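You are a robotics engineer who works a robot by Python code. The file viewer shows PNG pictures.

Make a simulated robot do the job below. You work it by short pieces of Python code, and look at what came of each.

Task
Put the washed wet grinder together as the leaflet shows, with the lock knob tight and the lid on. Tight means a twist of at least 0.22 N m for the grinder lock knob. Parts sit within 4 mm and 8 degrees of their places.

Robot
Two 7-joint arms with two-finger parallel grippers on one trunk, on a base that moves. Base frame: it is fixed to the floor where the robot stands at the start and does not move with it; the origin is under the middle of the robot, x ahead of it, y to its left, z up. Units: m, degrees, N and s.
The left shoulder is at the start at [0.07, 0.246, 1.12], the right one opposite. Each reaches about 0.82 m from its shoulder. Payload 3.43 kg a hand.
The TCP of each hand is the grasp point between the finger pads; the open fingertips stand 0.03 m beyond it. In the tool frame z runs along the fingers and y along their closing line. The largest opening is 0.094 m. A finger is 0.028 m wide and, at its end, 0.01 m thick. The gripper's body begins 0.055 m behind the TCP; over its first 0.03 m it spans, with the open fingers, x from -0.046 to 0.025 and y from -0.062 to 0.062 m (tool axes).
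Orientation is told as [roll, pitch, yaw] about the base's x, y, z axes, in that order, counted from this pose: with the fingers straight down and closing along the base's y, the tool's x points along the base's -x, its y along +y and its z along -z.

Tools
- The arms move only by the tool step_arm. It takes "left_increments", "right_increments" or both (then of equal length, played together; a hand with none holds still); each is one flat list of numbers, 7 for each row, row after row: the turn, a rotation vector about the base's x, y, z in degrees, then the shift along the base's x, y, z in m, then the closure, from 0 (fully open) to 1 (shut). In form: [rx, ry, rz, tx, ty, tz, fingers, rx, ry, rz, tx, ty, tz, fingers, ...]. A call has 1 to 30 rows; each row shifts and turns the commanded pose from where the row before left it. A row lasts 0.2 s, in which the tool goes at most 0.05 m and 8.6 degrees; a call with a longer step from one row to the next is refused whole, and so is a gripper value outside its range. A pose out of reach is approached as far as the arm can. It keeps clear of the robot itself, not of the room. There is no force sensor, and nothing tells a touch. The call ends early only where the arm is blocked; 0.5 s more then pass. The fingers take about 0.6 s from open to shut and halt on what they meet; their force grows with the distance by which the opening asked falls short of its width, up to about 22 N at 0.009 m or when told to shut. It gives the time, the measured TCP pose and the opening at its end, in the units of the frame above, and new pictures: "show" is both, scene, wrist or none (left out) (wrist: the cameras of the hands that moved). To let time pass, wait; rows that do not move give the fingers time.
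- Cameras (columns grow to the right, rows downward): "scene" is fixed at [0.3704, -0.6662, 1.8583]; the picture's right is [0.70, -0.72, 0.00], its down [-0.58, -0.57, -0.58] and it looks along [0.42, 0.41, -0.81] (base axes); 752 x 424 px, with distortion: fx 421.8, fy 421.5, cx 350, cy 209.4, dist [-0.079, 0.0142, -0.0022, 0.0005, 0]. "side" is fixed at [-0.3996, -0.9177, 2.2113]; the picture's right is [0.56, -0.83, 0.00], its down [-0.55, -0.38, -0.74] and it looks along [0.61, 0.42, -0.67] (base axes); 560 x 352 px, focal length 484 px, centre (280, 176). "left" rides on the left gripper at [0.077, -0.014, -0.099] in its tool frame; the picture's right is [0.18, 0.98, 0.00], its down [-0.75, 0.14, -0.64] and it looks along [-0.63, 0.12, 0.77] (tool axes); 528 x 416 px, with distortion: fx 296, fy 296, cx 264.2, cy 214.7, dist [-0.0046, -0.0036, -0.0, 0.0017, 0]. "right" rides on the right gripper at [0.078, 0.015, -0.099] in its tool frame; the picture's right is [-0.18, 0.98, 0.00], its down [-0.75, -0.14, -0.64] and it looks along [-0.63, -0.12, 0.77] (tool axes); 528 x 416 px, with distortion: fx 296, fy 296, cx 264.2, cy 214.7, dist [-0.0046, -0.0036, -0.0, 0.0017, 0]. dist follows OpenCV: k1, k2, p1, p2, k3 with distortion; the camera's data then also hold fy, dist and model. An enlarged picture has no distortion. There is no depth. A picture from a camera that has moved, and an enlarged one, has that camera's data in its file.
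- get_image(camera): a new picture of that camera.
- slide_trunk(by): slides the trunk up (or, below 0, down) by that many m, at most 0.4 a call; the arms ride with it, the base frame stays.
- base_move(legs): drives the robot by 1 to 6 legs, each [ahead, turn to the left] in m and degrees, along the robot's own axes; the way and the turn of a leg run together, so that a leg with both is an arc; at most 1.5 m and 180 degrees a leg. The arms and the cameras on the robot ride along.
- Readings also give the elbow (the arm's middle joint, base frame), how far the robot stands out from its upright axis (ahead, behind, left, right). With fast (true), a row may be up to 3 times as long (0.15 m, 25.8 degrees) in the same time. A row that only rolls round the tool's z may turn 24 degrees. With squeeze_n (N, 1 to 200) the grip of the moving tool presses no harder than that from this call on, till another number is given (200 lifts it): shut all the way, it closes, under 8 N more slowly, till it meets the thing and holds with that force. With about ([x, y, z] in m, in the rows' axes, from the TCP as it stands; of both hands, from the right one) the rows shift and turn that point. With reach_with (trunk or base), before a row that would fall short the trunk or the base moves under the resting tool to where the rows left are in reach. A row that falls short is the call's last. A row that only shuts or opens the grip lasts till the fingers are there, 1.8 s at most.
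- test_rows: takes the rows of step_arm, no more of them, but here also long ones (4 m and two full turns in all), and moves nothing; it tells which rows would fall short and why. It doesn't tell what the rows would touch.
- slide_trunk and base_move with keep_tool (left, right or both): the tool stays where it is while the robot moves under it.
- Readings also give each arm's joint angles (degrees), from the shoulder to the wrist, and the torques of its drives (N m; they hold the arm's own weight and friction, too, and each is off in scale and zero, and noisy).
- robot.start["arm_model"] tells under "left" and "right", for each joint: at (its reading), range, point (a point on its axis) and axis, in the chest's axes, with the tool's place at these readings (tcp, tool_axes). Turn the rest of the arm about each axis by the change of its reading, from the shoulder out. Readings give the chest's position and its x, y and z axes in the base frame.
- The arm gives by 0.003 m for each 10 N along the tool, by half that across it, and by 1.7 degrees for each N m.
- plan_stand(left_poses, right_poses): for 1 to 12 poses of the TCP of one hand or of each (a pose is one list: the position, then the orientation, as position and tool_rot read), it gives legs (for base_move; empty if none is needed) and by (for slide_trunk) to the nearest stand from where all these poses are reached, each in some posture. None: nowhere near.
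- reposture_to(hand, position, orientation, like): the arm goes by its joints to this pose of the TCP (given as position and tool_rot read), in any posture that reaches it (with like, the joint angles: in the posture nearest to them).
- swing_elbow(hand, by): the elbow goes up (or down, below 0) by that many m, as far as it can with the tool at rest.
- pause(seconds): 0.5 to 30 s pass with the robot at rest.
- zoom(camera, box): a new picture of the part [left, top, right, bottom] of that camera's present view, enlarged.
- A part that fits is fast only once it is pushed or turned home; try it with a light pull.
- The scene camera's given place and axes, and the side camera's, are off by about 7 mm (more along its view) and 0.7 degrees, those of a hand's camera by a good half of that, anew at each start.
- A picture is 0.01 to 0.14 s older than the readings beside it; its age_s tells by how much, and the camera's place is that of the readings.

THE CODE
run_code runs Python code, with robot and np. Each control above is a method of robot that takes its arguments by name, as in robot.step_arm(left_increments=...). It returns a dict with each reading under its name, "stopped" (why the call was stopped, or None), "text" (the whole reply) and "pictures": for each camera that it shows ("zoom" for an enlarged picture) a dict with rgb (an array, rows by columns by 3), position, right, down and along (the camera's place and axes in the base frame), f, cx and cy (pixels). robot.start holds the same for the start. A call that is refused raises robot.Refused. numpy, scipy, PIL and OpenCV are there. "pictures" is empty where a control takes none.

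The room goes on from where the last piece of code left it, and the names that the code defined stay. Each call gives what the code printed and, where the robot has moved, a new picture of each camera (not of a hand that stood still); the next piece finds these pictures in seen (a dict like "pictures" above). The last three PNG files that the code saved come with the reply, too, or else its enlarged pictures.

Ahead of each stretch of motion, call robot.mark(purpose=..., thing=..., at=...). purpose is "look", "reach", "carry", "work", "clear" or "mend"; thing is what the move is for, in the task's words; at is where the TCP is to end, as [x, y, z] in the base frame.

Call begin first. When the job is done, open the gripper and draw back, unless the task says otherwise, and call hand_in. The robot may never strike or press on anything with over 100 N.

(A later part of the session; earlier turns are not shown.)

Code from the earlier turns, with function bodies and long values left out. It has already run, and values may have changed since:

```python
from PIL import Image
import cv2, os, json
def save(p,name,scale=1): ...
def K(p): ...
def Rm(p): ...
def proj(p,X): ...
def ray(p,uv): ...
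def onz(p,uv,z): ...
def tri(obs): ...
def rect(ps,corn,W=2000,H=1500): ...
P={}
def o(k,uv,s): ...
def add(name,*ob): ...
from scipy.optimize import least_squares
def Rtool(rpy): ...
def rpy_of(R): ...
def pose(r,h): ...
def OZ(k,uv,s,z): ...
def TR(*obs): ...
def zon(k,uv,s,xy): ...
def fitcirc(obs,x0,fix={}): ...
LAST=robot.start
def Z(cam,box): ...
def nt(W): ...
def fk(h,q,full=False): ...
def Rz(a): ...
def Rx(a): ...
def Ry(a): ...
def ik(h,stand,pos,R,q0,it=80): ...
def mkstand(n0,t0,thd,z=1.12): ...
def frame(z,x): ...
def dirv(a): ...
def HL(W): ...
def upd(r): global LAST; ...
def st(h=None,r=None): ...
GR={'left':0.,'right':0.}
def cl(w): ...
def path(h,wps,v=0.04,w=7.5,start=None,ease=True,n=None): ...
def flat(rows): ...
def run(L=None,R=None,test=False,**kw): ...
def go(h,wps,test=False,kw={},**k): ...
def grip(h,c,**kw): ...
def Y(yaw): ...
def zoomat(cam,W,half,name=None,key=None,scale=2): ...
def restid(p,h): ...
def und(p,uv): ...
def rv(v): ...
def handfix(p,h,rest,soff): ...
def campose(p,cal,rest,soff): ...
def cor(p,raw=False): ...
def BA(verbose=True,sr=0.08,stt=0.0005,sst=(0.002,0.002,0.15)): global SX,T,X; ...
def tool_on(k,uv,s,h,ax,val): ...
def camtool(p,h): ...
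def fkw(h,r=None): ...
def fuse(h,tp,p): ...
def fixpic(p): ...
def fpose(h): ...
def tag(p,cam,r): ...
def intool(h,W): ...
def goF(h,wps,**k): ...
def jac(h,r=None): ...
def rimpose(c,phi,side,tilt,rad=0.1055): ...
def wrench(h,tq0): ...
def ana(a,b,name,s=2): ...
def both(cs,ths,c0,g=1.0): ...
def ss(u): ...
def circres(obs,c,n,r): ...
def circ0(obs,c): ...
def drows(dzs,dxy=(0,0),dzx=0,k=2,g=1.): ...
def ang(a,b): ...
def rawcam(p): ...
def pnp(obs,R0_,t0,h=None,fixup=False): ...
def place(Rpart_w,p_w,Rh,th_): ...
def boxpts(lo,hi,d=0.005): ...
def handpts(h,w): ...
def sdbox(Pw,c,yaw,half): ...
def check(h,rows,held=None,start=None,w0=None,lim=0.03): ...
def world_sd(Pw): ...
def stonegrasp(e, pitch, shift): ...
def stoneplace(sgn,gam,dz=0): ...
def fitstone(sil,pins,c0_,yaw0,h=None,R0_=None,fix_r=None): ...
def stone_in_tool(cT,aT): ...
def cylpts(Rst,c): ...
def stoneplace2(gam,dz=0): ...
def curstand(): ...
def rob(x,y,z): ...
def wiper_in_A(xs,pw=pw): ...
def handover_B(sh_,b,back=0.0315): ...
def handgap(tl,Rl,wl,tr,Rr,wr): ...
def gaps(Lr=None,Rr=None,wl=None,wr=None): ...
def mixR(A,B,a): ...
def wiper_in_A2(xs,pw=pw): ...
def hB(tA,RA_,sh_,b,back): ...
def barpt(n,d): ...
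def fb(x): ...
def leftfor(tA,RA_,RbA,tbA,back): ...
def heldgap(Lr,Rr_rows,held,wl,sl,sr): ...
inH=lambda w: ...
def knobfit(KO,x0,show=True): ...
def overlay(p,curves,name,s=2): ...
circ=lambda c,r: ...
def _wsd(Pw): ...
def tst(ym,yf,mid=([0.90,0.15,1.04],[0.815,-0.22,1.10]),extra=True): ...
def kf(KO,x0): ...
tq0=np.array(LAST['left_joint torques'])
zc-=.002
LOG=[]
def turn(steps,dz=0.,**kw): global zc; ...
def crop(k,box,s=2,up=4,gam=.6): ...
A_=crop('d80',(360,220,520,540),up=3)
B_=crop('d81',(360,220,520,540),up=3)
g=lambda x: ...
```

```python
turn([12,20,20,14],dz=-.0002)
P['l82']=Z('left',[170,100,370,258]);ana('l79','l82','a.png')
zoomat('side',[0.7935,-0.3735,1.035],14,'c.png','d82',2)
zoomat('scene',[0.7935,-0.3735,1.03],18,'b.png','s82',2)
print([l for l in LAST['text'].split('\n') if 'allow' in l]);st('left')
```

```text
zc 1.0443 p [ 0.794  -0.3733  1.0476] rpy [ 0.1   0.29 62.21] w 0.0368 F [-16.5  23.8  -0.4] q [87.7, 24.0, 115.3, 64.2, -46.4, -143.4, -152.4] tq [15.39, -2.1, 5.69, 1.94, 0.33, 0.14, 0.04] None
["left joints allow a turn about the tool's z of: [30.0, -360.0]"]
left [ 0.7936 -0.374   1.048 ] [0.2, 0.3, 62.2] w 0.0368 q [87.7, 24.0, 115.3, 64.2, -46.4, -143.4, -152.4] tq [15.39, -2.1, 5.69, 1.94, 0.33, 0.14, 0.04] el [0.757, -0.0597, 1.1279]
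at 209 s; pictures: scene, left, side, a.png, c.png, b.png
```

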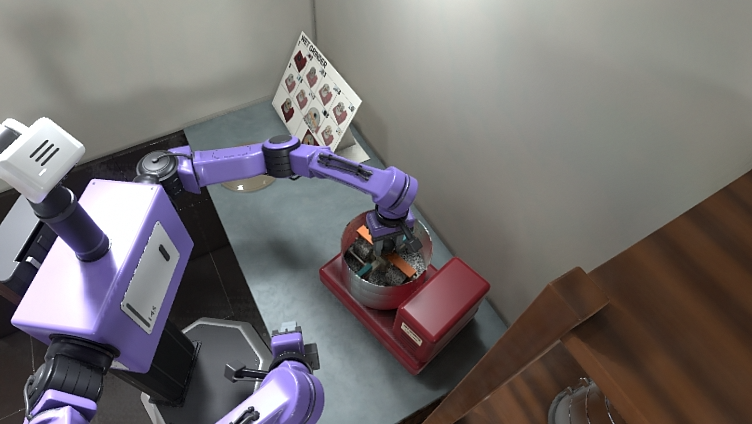

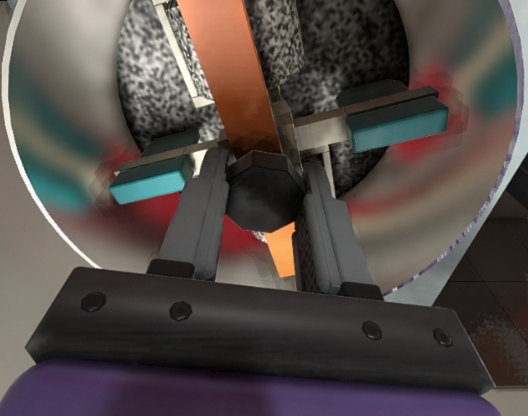

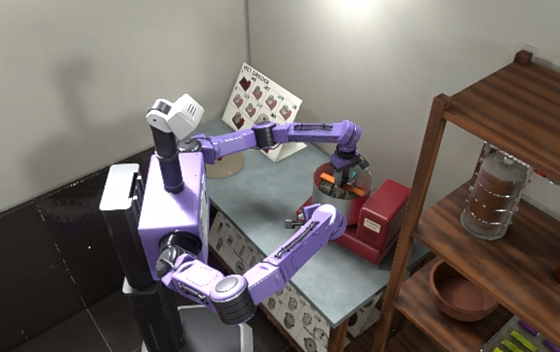

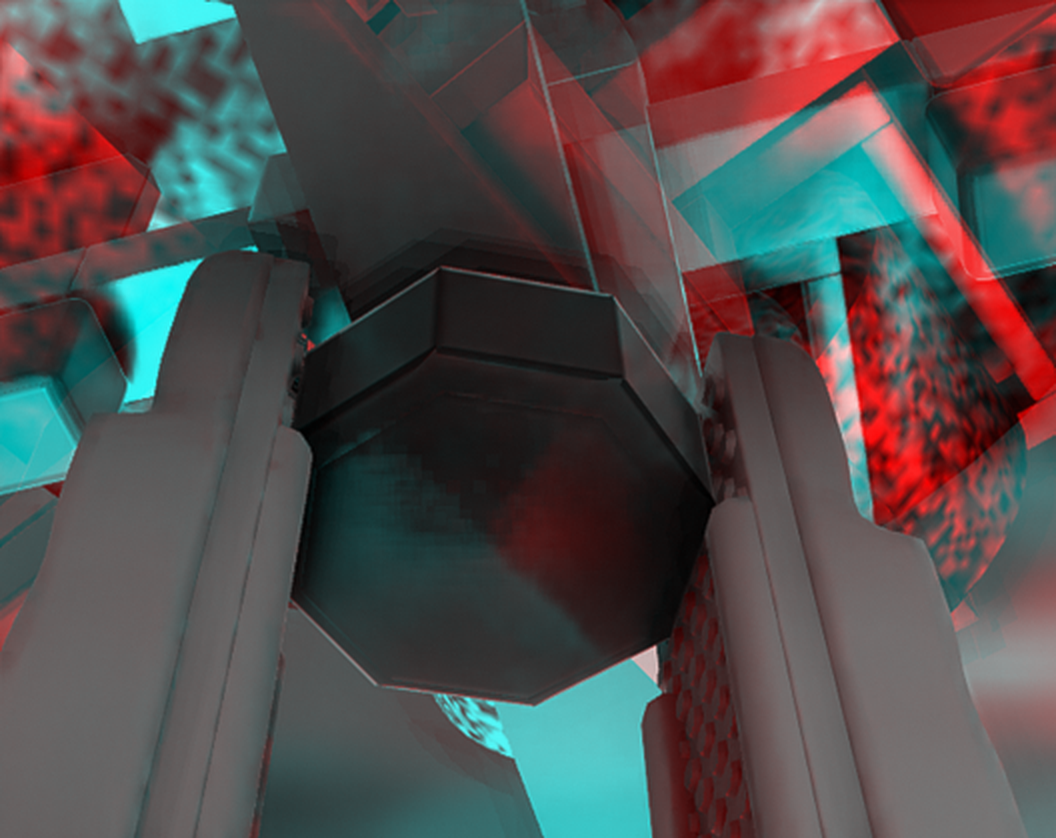

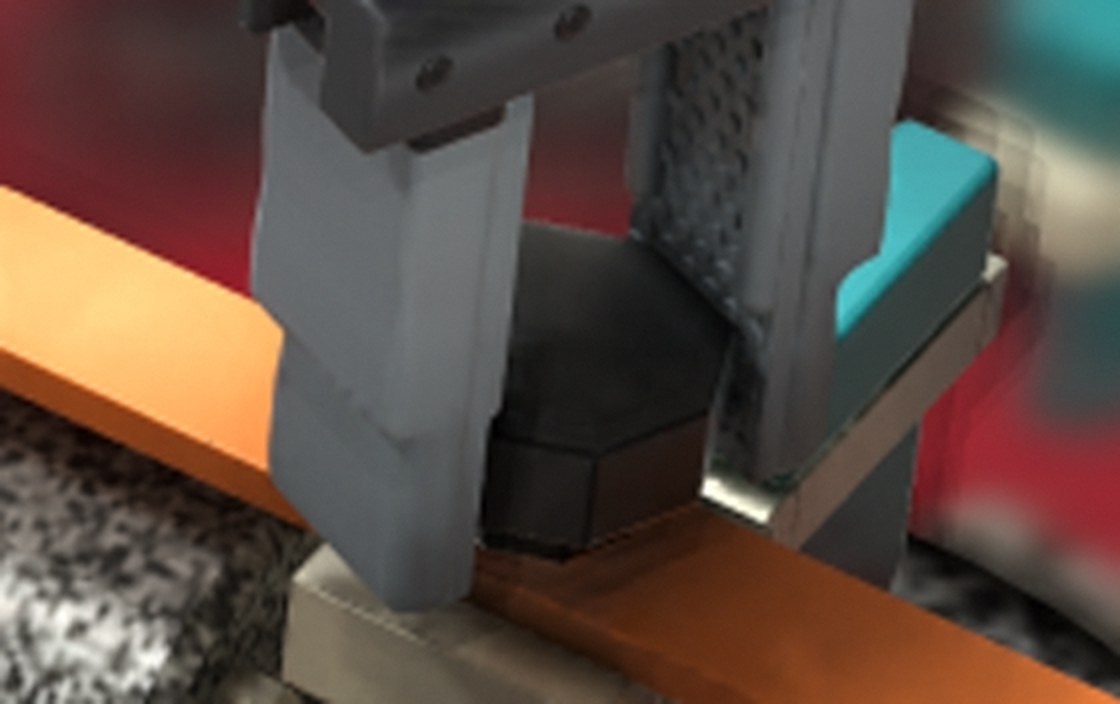

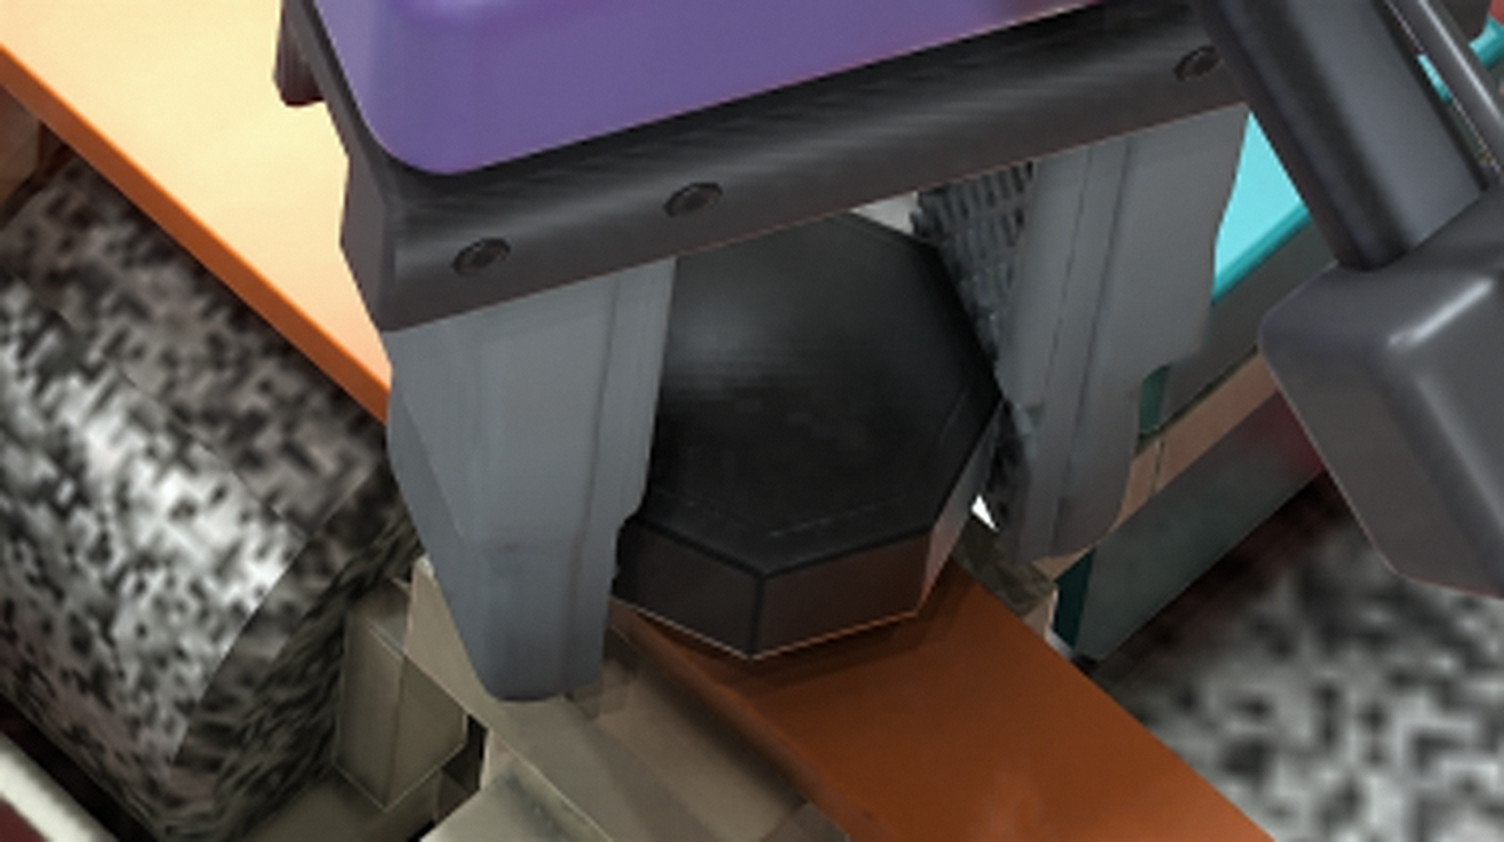

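```python
def kfz(KO,xy=None,z0=1.037):
    def f(x):
        r=[]
        for k,dd in KO.items():
            q=cor(P[k])
            for ring,L in dd.items():
                z=x[3]-{'u':0,'l':.0137,'b':x[4]}[ring];rad=x[5] if ring=='b' else .01987
                a=x[2]+np.arange(8)*np.pi/4;W=np.c_[x[0]+rad*np.cos(a),x[1]+rad*np.sin(a),np.full(8,z)];U=proj(q,W)
                for uv in L:
                    e=U-o(k,uv,2)[1];i=np.argmin((e**2).sum(1));r+=list(e[i]/q['f']*np.linalg.norm(W[i]-q['position'])*1000)
        return np.r_[r,(x[0]-.7931)*1e4,(x[1]+.3739)*1e4,(x[4]-.0235)*10,(x[5]-.0125)*10]
    best=min((least_squares(f,np.r_[.7931,-.3739,np.radians(ph),z0,.0235,.0125],x_scale=.001,loss='soft_l1',f_scale=.3) for ph in(0,15,30)),key=lambda s:s.cost)
    x=best.x.copy();x[2]=np.degrees(x[2])%45;print('knob',x.round(4),np.abs(best.fun).max().round(2));return x
kfz({'d78':{'u':[(522,440),(661,432),(604,218),(466,227)],'l':[(517,539),(652,524),(411,480)],'b':[(522,553),(603,547),(456,515)]}})
kfz({'d82':{'u':[(595,459),(709,411),(631,238)],'l':[(588,547),(703,500),(483,535)],'b':[(565,561)]}})
kfz({'s82':{'u':[(763,575),(930,531),(1003,393),(938,249),(632,519)],'l':[(752,659),(916,613),(611,597)]}})
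kfz({'d77':{'u':[(533,374),(671,369),(607,150)],'l':[(527,472),(662,459),(420,413)],'b':[(530,486),(613,481),(464,450)]}},z0=1.048)
```

```text
knob [ 0.7931 -0.3739 17.0136  1.0385  0.0234  0.012 ] 0.89
knob [ 0.7931 -0.3739 43.1679  1.0368  0.0245  0.0101] 2.61
knob [ 0.7931 -0.3739 40.7858  1.0374  0.0235  0.0125] 2.64
knob [ 0.7931 -0.3739 17.8592  1.0485  0.0232  0.0121] 0.99
at 209 s; pictures: none, as the robot has not moved
```

```python
c50=cl(.050)
def unwind(dz,deg=315,dxy=(0,0)):
    global zc
    n=int(np.ceil(deg/23.5))+1;w=np.ones(n);w[0]=.55;w[-1]=.5;w=w/w.sum()*deg
    rows=([[0,0,0,dxy[0],dxy[1],dz,1.0]] if dz or any(dxy) else [])+[[0,0,0,0,0,0,c50]]+[[0,0,float(a),0,0,0,c50] for a in w]
    rt=run(L=rows,test=True)
    if 'every row' not in rt['text']: return
    r=run(L=rows);zc+=dz;st('left');tl,Rl=fpose('left');print(r['stopped'],round(zc,4),tl,rpy_of(Rl))
unwind(.0025)
P['l83']=Z('left',[170,100,370,258]);save(P['l83'],'a.png',2)
zoomat('side',[0.7935,-0.3735,1.035],14,'c.png','d83',2)
```

```text
17 rows: every row is in reach
left [ 0.7932 -0.3733  1.047 ] [0.3, 0.2, 17.0] w 0.0507 q [126.1, 16.9, 44.4, 63.7, -14.4, -97.2, 126.5] tq [17.73, -1.82, 5.48, -5.8, 0.19, 0.03, 0.02] el [0.7157, -0.0497, 1.2713]
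None 1.0468 [ 0.7936 -0.3727  1.0473] [ 0.2545  0.2291 17.0538]
at 213 s; pictures: scene, left, side, a.png, c.png
```

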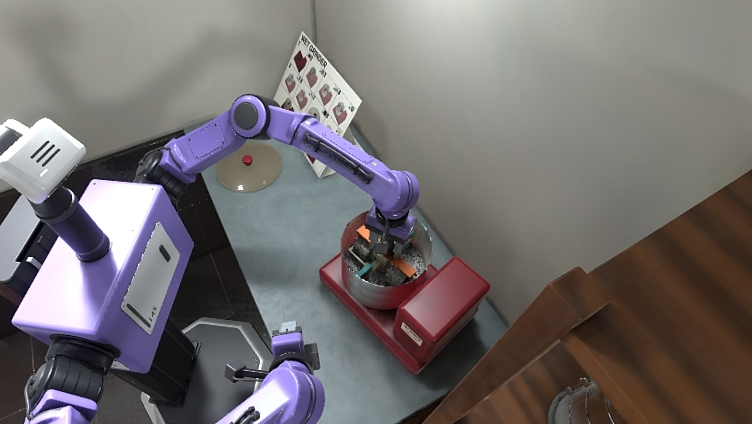

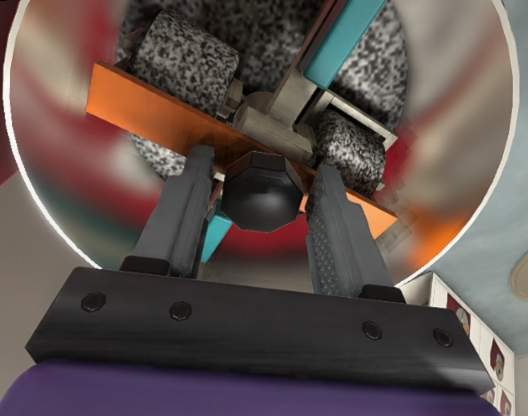

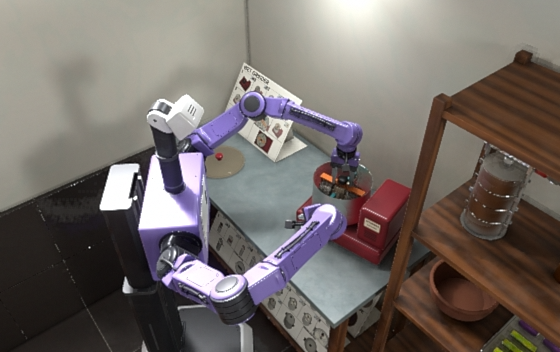

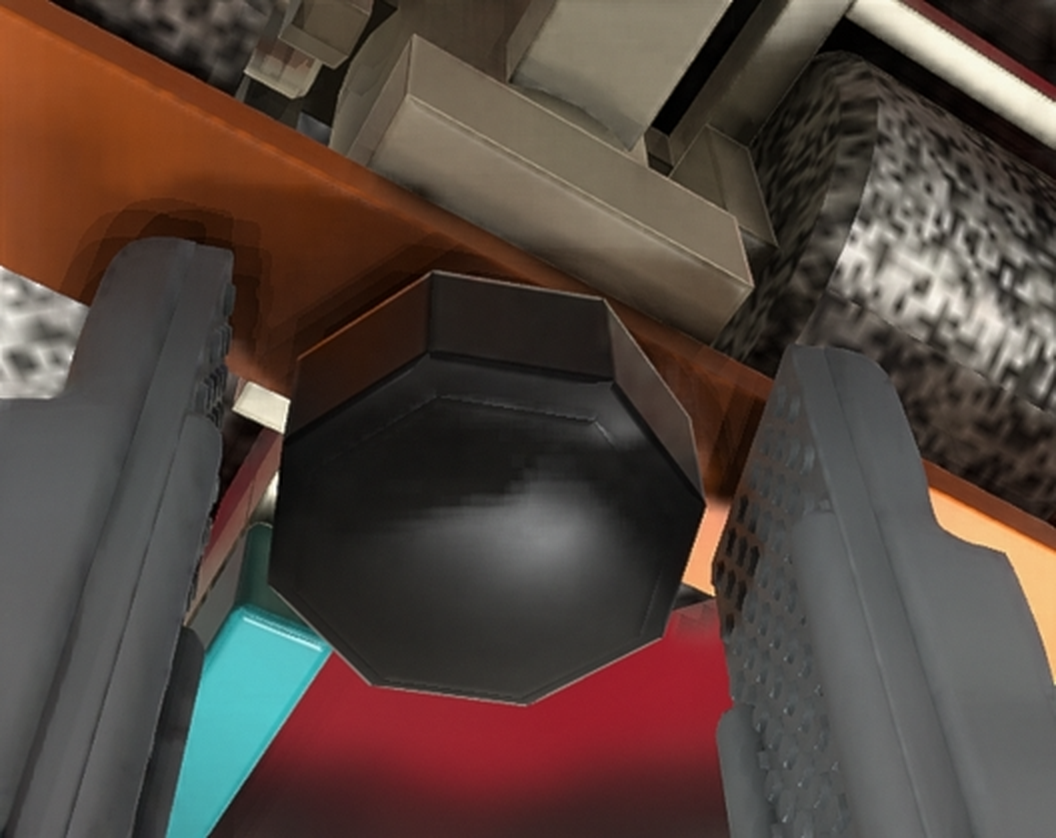

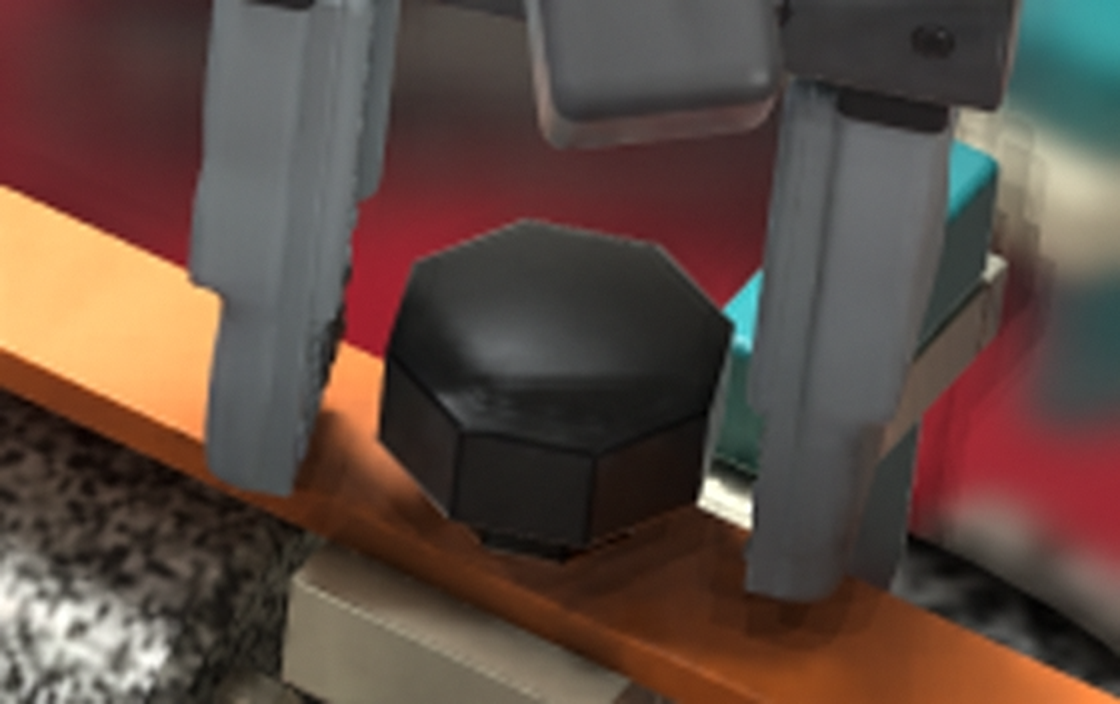

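```python
def knob_in_tool(k,KV):
    best=None
    for zt in np.arange(4,16,.1):
        V=np.array([tool_on(k,uv,2,'left',2,zt) for uv in KV]);c=V.mean(0);rr=np.linalg.norm(V-c,axis=1).mean()
        if best is None or abs(rr-19.85)<best[0]: best=(abs(rr-19.85),c,(np.degrees(np.arctan2(V[:,1]-c[1],V[:,0]-c[0]))%45).mean())
    print('knob in tool',best[1].round(2),'phase',round(best[2]-22.5,2));return best[1]/1000,best[2]-22.5
c,ph=knob_in_tool('l83',[(431,353),(613,382),(703,503),(662,637),(526,705),(372,684),(268,583),(285,436)])
kfz({'d83':{'u':[(462,432),(595,458),(709,411),(732,325),(655,244),(525,218),(413,265),(386,350)],'l':[(452,518),(588,547),(699,500),(378,436)]}})
tl,Rl=fpose('left');d=Rl@np.r_[np.clip(c[:2],-.001,.001),0];print(d)
r=run(L=[[0,0,0,d[0],d[1],0,cl(.044)],[0,0,0,0,0,0,1.0]]);st('left')
tq0=np.array(LAST['left_joint torques'])
if .035<LAST['left_width']<.038:
    turn([11]+[22.4]*13+[12.8],dz=-.0012)
P['l84']=Z('left',[170,100,370,258]);save(P['l84'],'a.png',2)
zoomat('side',[0.7935,-0.3735,1.035],14,'c.png','d84',2)
print([l for l in LAST['text'].split('\n') if 'allow' in l])
```

```text
knob in tool [-0.6  -0.76 10.5 ] phase 0.01
knob [ 0.7931 -0.3739 40.1421  1.0374  0.0235  0.0125] 0.46
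[ 0.0008 -0.0005 -0.    ]
left [ 0.7936 -0.3737  1.0468] [0.3, 0.2, 17.0] w 0.0366 q [125.9, 16.8, 44.3, 63.5, -14.3, -97.3, 126.5] tq [17.95, -1.45, 5.18, -5.23, 0.12, 0.07, 0.1] el [0.7157, -0.0497, 1.2713]
zc 1.0456 p [ 0.7949 -0.3738  1.0476] rpy [ 0.08  0.23 61.8 ] w 0.0366 F [-15.2  31.3   7.3] q [88.3, 24.0, 114.2, 63.8, -46.2, -142.4, -153.8] tq [18.35, 0.69, 6.9, 0.7, -0.63, -0.63, 0.02] None
["left joints allow a turn about the tool's z of: [30.0, -360.0]"]
at 218 s; pictures: scene, left, side, a.png, c.png
```

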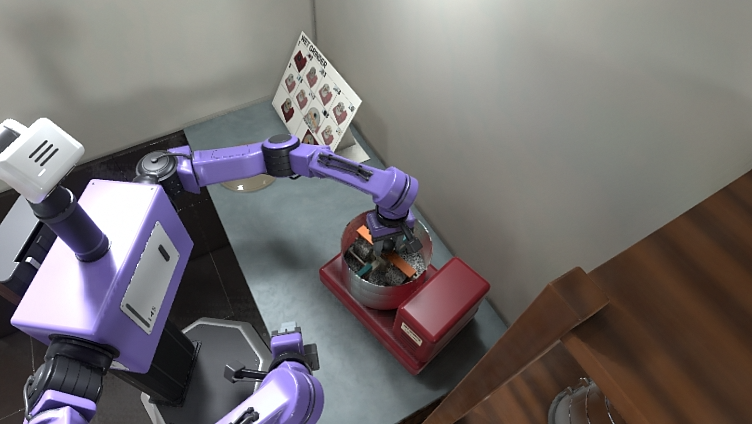

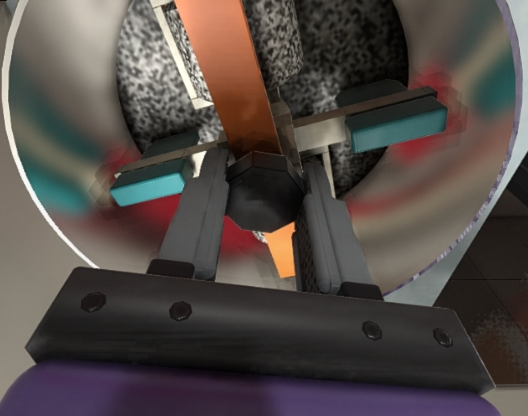

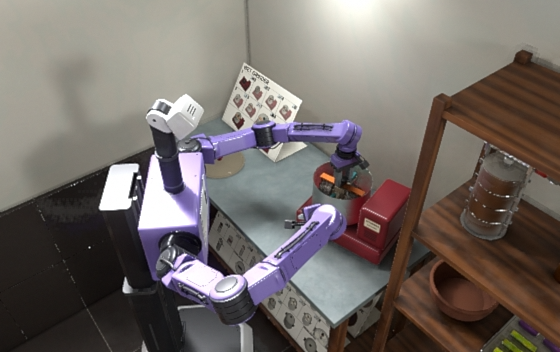

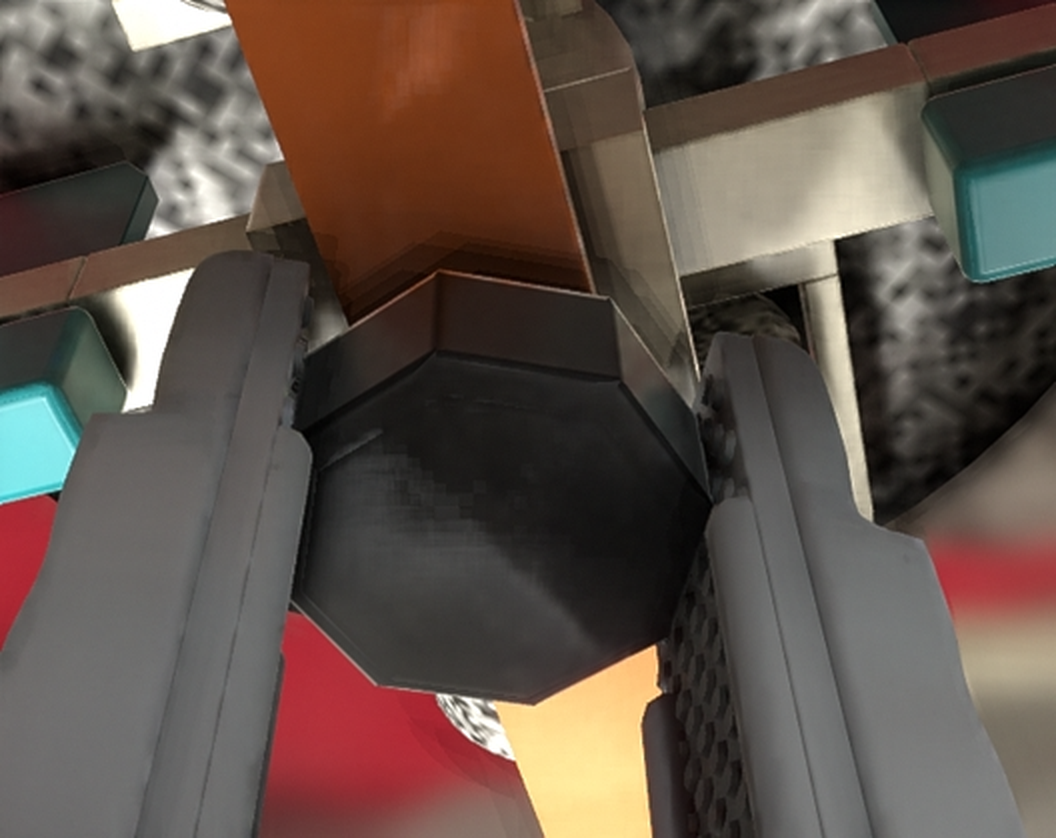

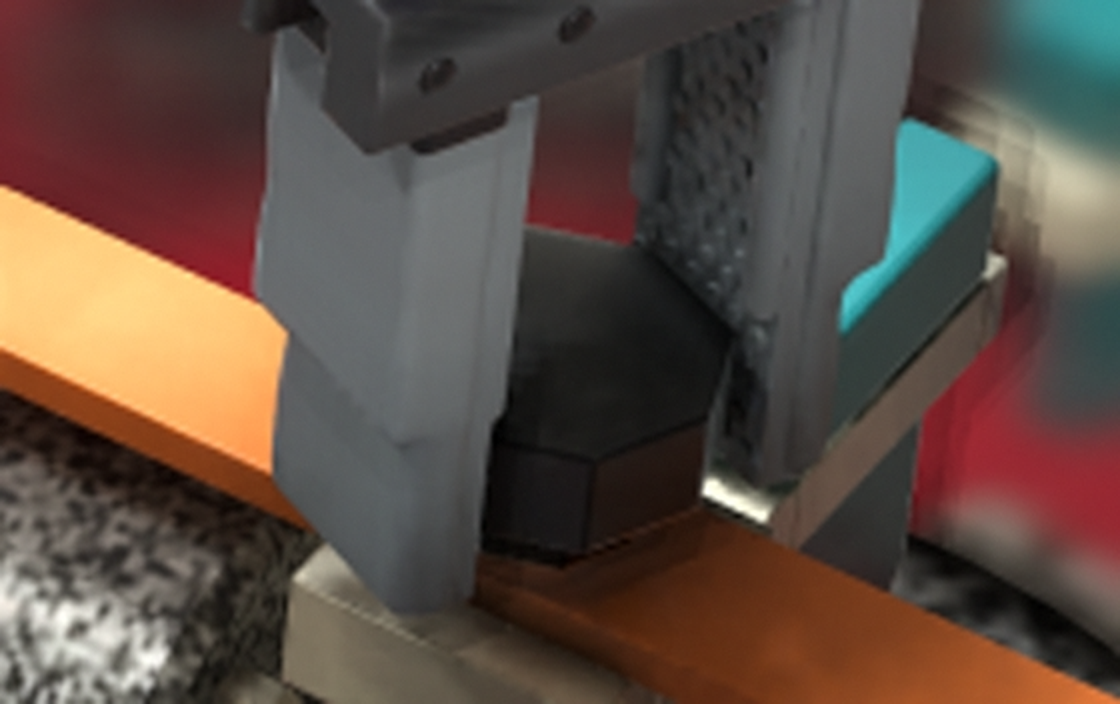

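```python
def stroke(deg=360,dz=None,back=360,dxy=(0,0)):
    unwind(0,back,dxy)
    if abs(GR['left']-c50)>1e-6: print('no unwind');return
    grip('left',1.0)
    if not .035<LAST['left_width']<.038: print('bad grip');return
    n=int(np.ceil(deg/23.5))+1;w=np.ones(n);w[0]=.55;w[-1]=.5;w=w/w.sum()*deg
    turn([float(a) for a in w],dz=-.001*deg/360 if dz is None else dz)
stroke(dxy=(-.0006,.0004))
P['l85']=Z('left',[170,100,370,258]);ana('l84','l85','a.png')
zoomat('side',[0.7935,-0.3735,1.035],14,'c.png','d85',2);ana('d82','d85','b.png')
```

```text
19 rows: every row is in reach
left [ 0.794  -0.3733  1.0461] [0.2, 0.1, 62.2] w 0.0495 q [130.9, 10.9, 31.6, 63.8, -3.8, -91.1, 163.5] tq [17.48, -1.25, 3.6, -6.59, 0.28, -0.05, 0.13] el [0.6913, -0.0617, 1.2899]
None 1.0456 [ 0.7944 -0.3733  1.0457] [ 0.19    0.1503 62.2851]
left [ 0.7937 -0.3731  1.0458] [0.2, 0.1, 62.2] w 0.0364 q [131.0, 10.9, 31.6, 64.0, -3.8, -91.1, 163.5] tq [18.27, -0.75, 3.8, -6.14, 0.15, 0.07, 0.07] el [0.69, -0.0608, 1.2924]
zc 1.0446 p [ 0.7954 -0.3739  1.0446] rpy [ 0.12  0.17 62.22] w 0.0364 F [-15.1  23.4   7.9] q [90.6, 25.0, 109.8, 64.2, -45.4, -138.6, -155.6] tq [19.12, -1.49, 7.82, 0.72, -0.05, -0.11, 0.03] None
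at 227 s; pictures: scene, side, a.png, c.png, b.png
```

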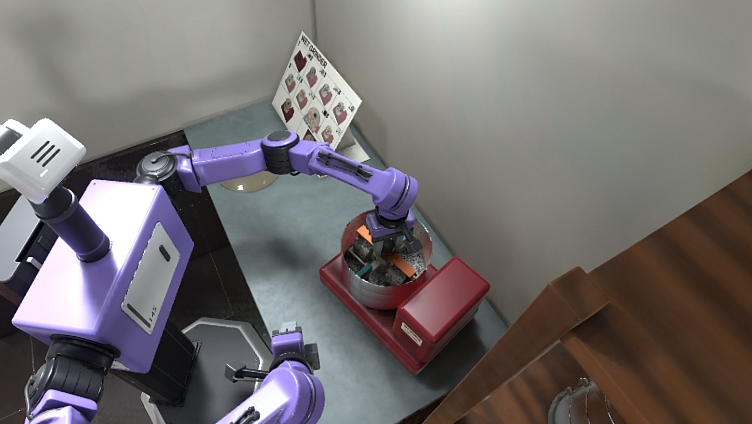

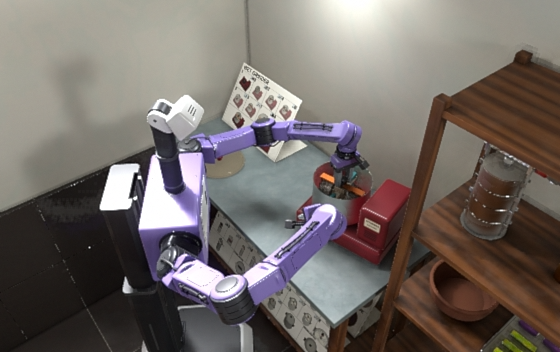

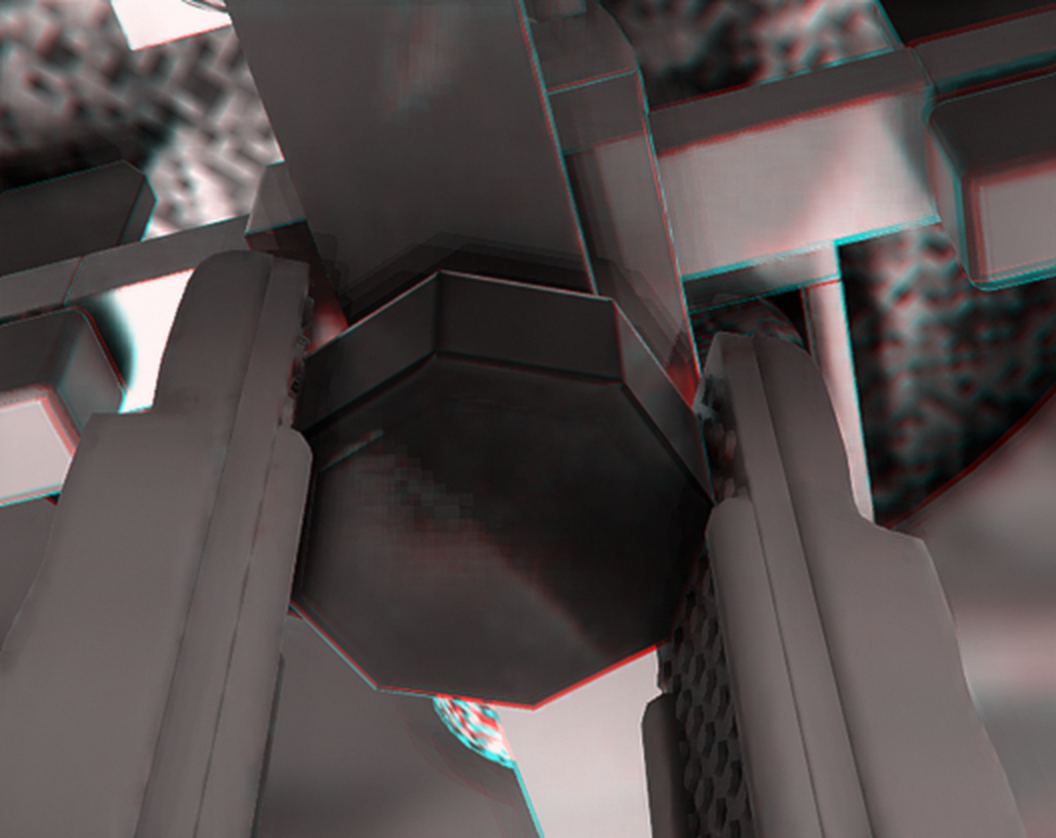

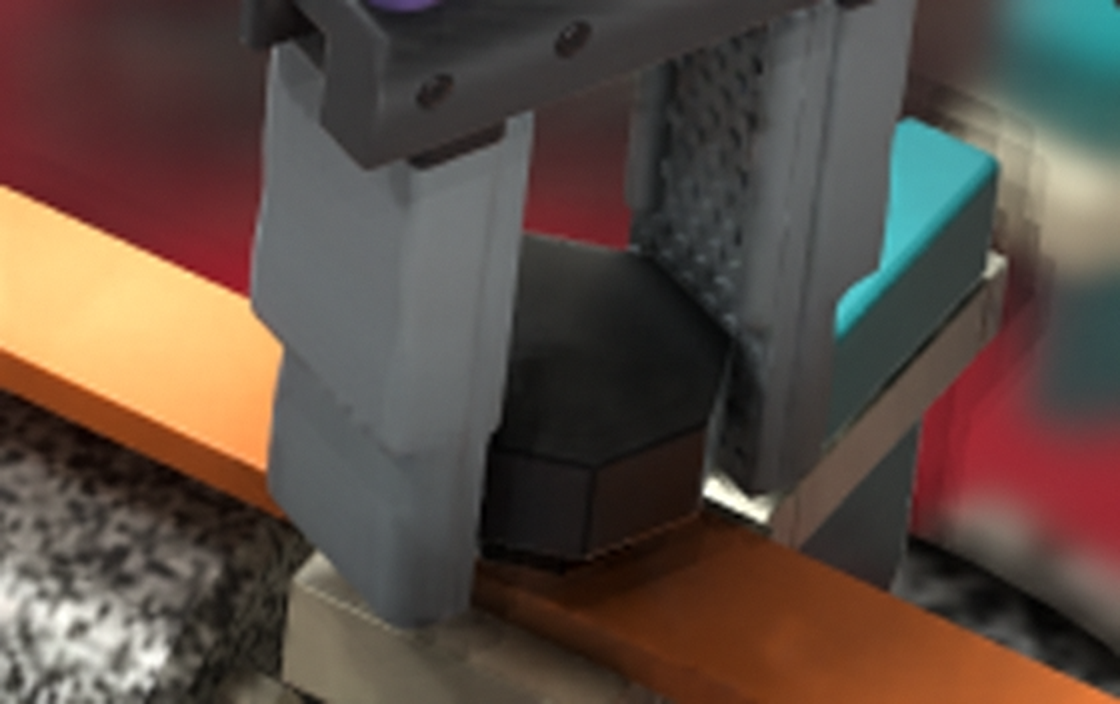

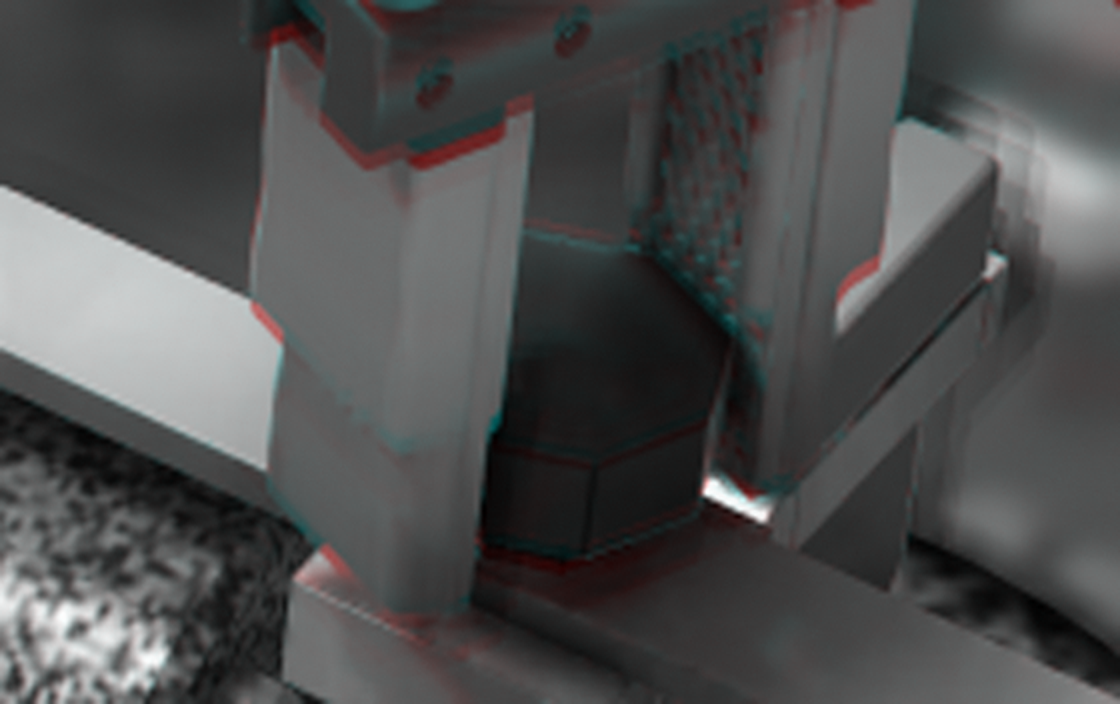

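```python
def prof(deg,mx=23.5):
    n=int(np.ceil(deg/mx))+1;w=np.ones(n);w[0]=.55;w[-1]=.55;return [float(a) for a in w/w.sum()*deg]
def free(): return abs(LAST['left_joint torques'][6]-.05)<.15 and LAST['left_width']<.0374
unwind(0.0004,360)
grip('left',1.0,squeeze_n=10)
if .035<LAST['left_width']<.038:
    turn(prof(180),dz=-.0005)
    P['l86a']=Z('left',[170,100,370,258]);ana('l85','l86a','d.png')
    if free(): turn(prof(180),dz=-.0005)
P['l86']=Z('left',[170,100,370,258]);ana('l85','l86','a.png')
zoomat('side',[0.7935,-0.3735,1.035],14,'c.png','d86',2);ana('d85','d86','b.png')
```

```text
19 rows: every row is in reach
left [ 0.7949 -0.3747  1.0447] [0.0, 0.3, 61.9] w 0.0505 q [131.7, 10.2, 29.8, 64.6, -2.6, -89.6, 162.0] tq [17.45, -1.19, 3.34, -6.93, 0.24, -0.06, 0.12] el [0.6878, -0.0603, 1.2963]
None 1.045 [ 0.7957 -0.374   1.0448] [ 0.0478  0.3426 61.9742]
left [ 0.7951 -0.3748  1.044 ] [0.1, 0.2, 62.1] w 0.037 q [131.6, 10.1, 29.8, 64.5, -2.4, -89.8, 162.0] tq [19.41, -0.8, 3.59, -7.2, 0.08, 0.22, 0.12] el [0.6878, -0.0603, 1.2963]
zc 1.0445 p [ 0.794  -0.3733  1.0445] rpy [   0.25    0.03 -118.04] w 0.0369 F [-2.3  6.5  5.6] q [113.8, 24.8, 68.9, 64.5, -31.1, -109.4, 4.2] tq [19.87, 0.1, 7.49, -4.51, -0.45, -0.46, 0.0] None
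zc 1.044 p [ 0.7943 -0.3731  1.0433] rpy [ 0.14  0.12 62.18] w 0.0369 F [-13.6  25.3  10.1] q [91.3, 25.2, 108.8, 64.0, -44.9, -138.0, -155.9] tq [20.25, -0.09, 8.42, 0.49, -0.51, -0.36, 0.0] None
at 238 s; pictures: scene, side, a.png, c.png, b.png
```

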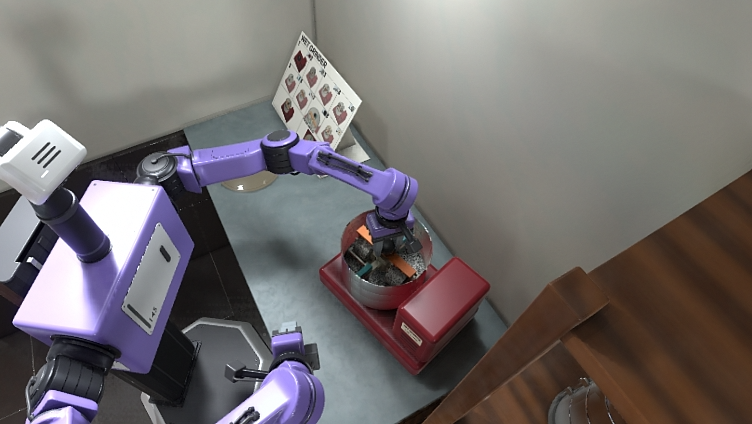

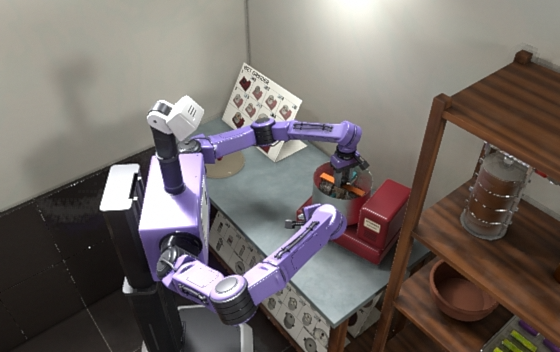

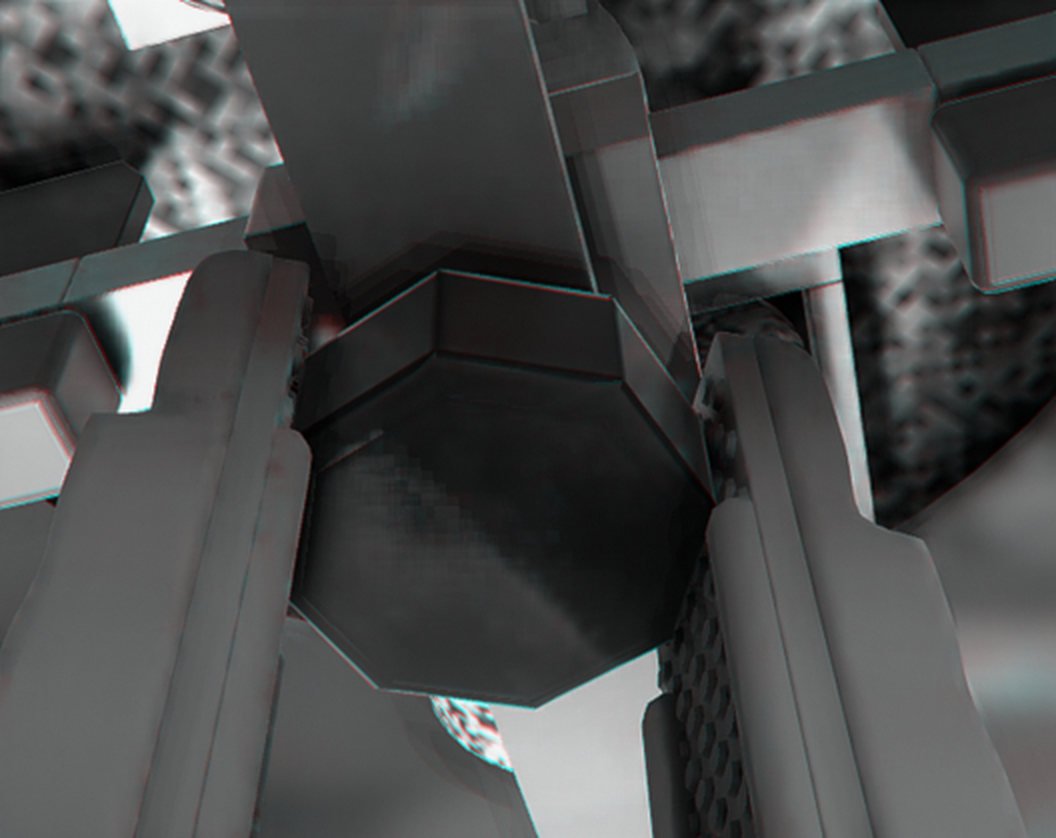

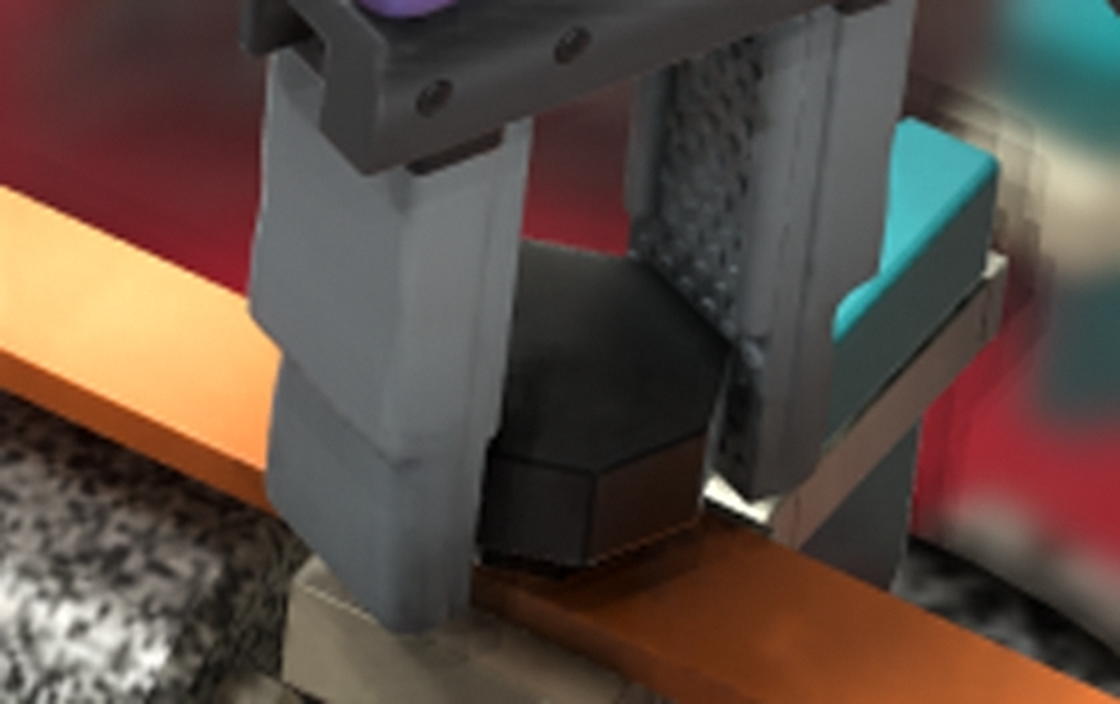

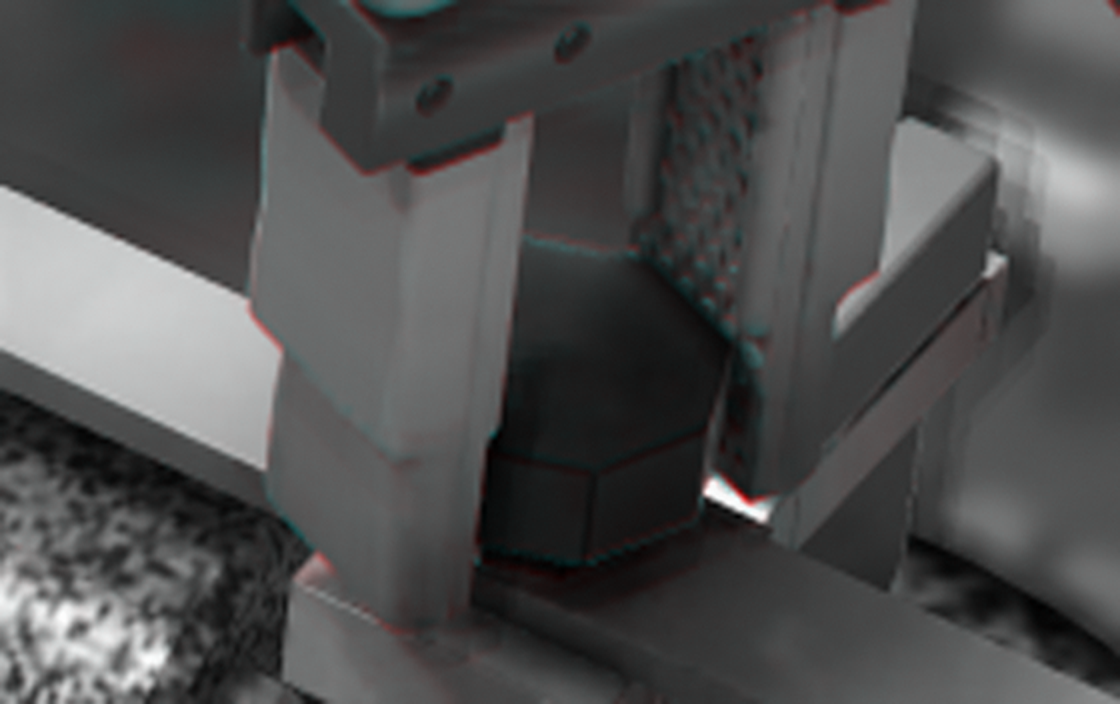

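```python
unwind(0.0003,360,dxy=(-.0003,.0003))
grip('left',1.0)
done=0
if .035<LAST['left_width']<.038:
    for i in range(4):
        turn(prof(90),dz=-.00025);done+=90
        if not free(): break
print(done)
P['l87']=Z('left',[170,100,370,258]);ana('l86','l87','a.png')
zoomat('side',[0.7935,-0.3735,1.035],14,'c.png','d87',2);ana('d86','d87','b.png')
```

```text
19 rows: every row is in reach
left [ 0.7935 -0.3747  1.0436] [0.1, 0.3, 62.1] w 0.0496 q [131.8, 9.5, 28.8, 64.6, -1.8, -89.0, 161.5] tq [18.16, -1.32, 3.35, -6.3, 0.16, 0.09, 0.09] el [0.6881, -0.0616, 1.295]
None 1.0443 [ 0.794  -0.3745  1.0438] [-0.0026  0.3442 62.1038]
left [ 0.7937 -0.3743  1.0433] [0.2, 0.2, 62.1] w 0.0367 q [131.8, 9.5, 28.8, 64.5, -1.6, -89.3, 161.5] tq [18.34, -0.54, 3.41, -6.34, 0.13, 0.11, 0.11] el [0.687, -0.0613, 1.2938]
zc 1.0441 p [ 0.794  -0.3732  1.0441] rpy [  0.23   0.2  -27.74] w 0.0366 F [-3.3  4.3  0.7] q [124.2, 18.4, 47.8, 64.1, -17.8, -98.2, 83.6] tq [17.95, -1.61, 5.49, -3.9, 0.35, -0.25, -0.15] None
90
at 245 s; pictures: scene, left, side, a.png, c.png, b.png
```

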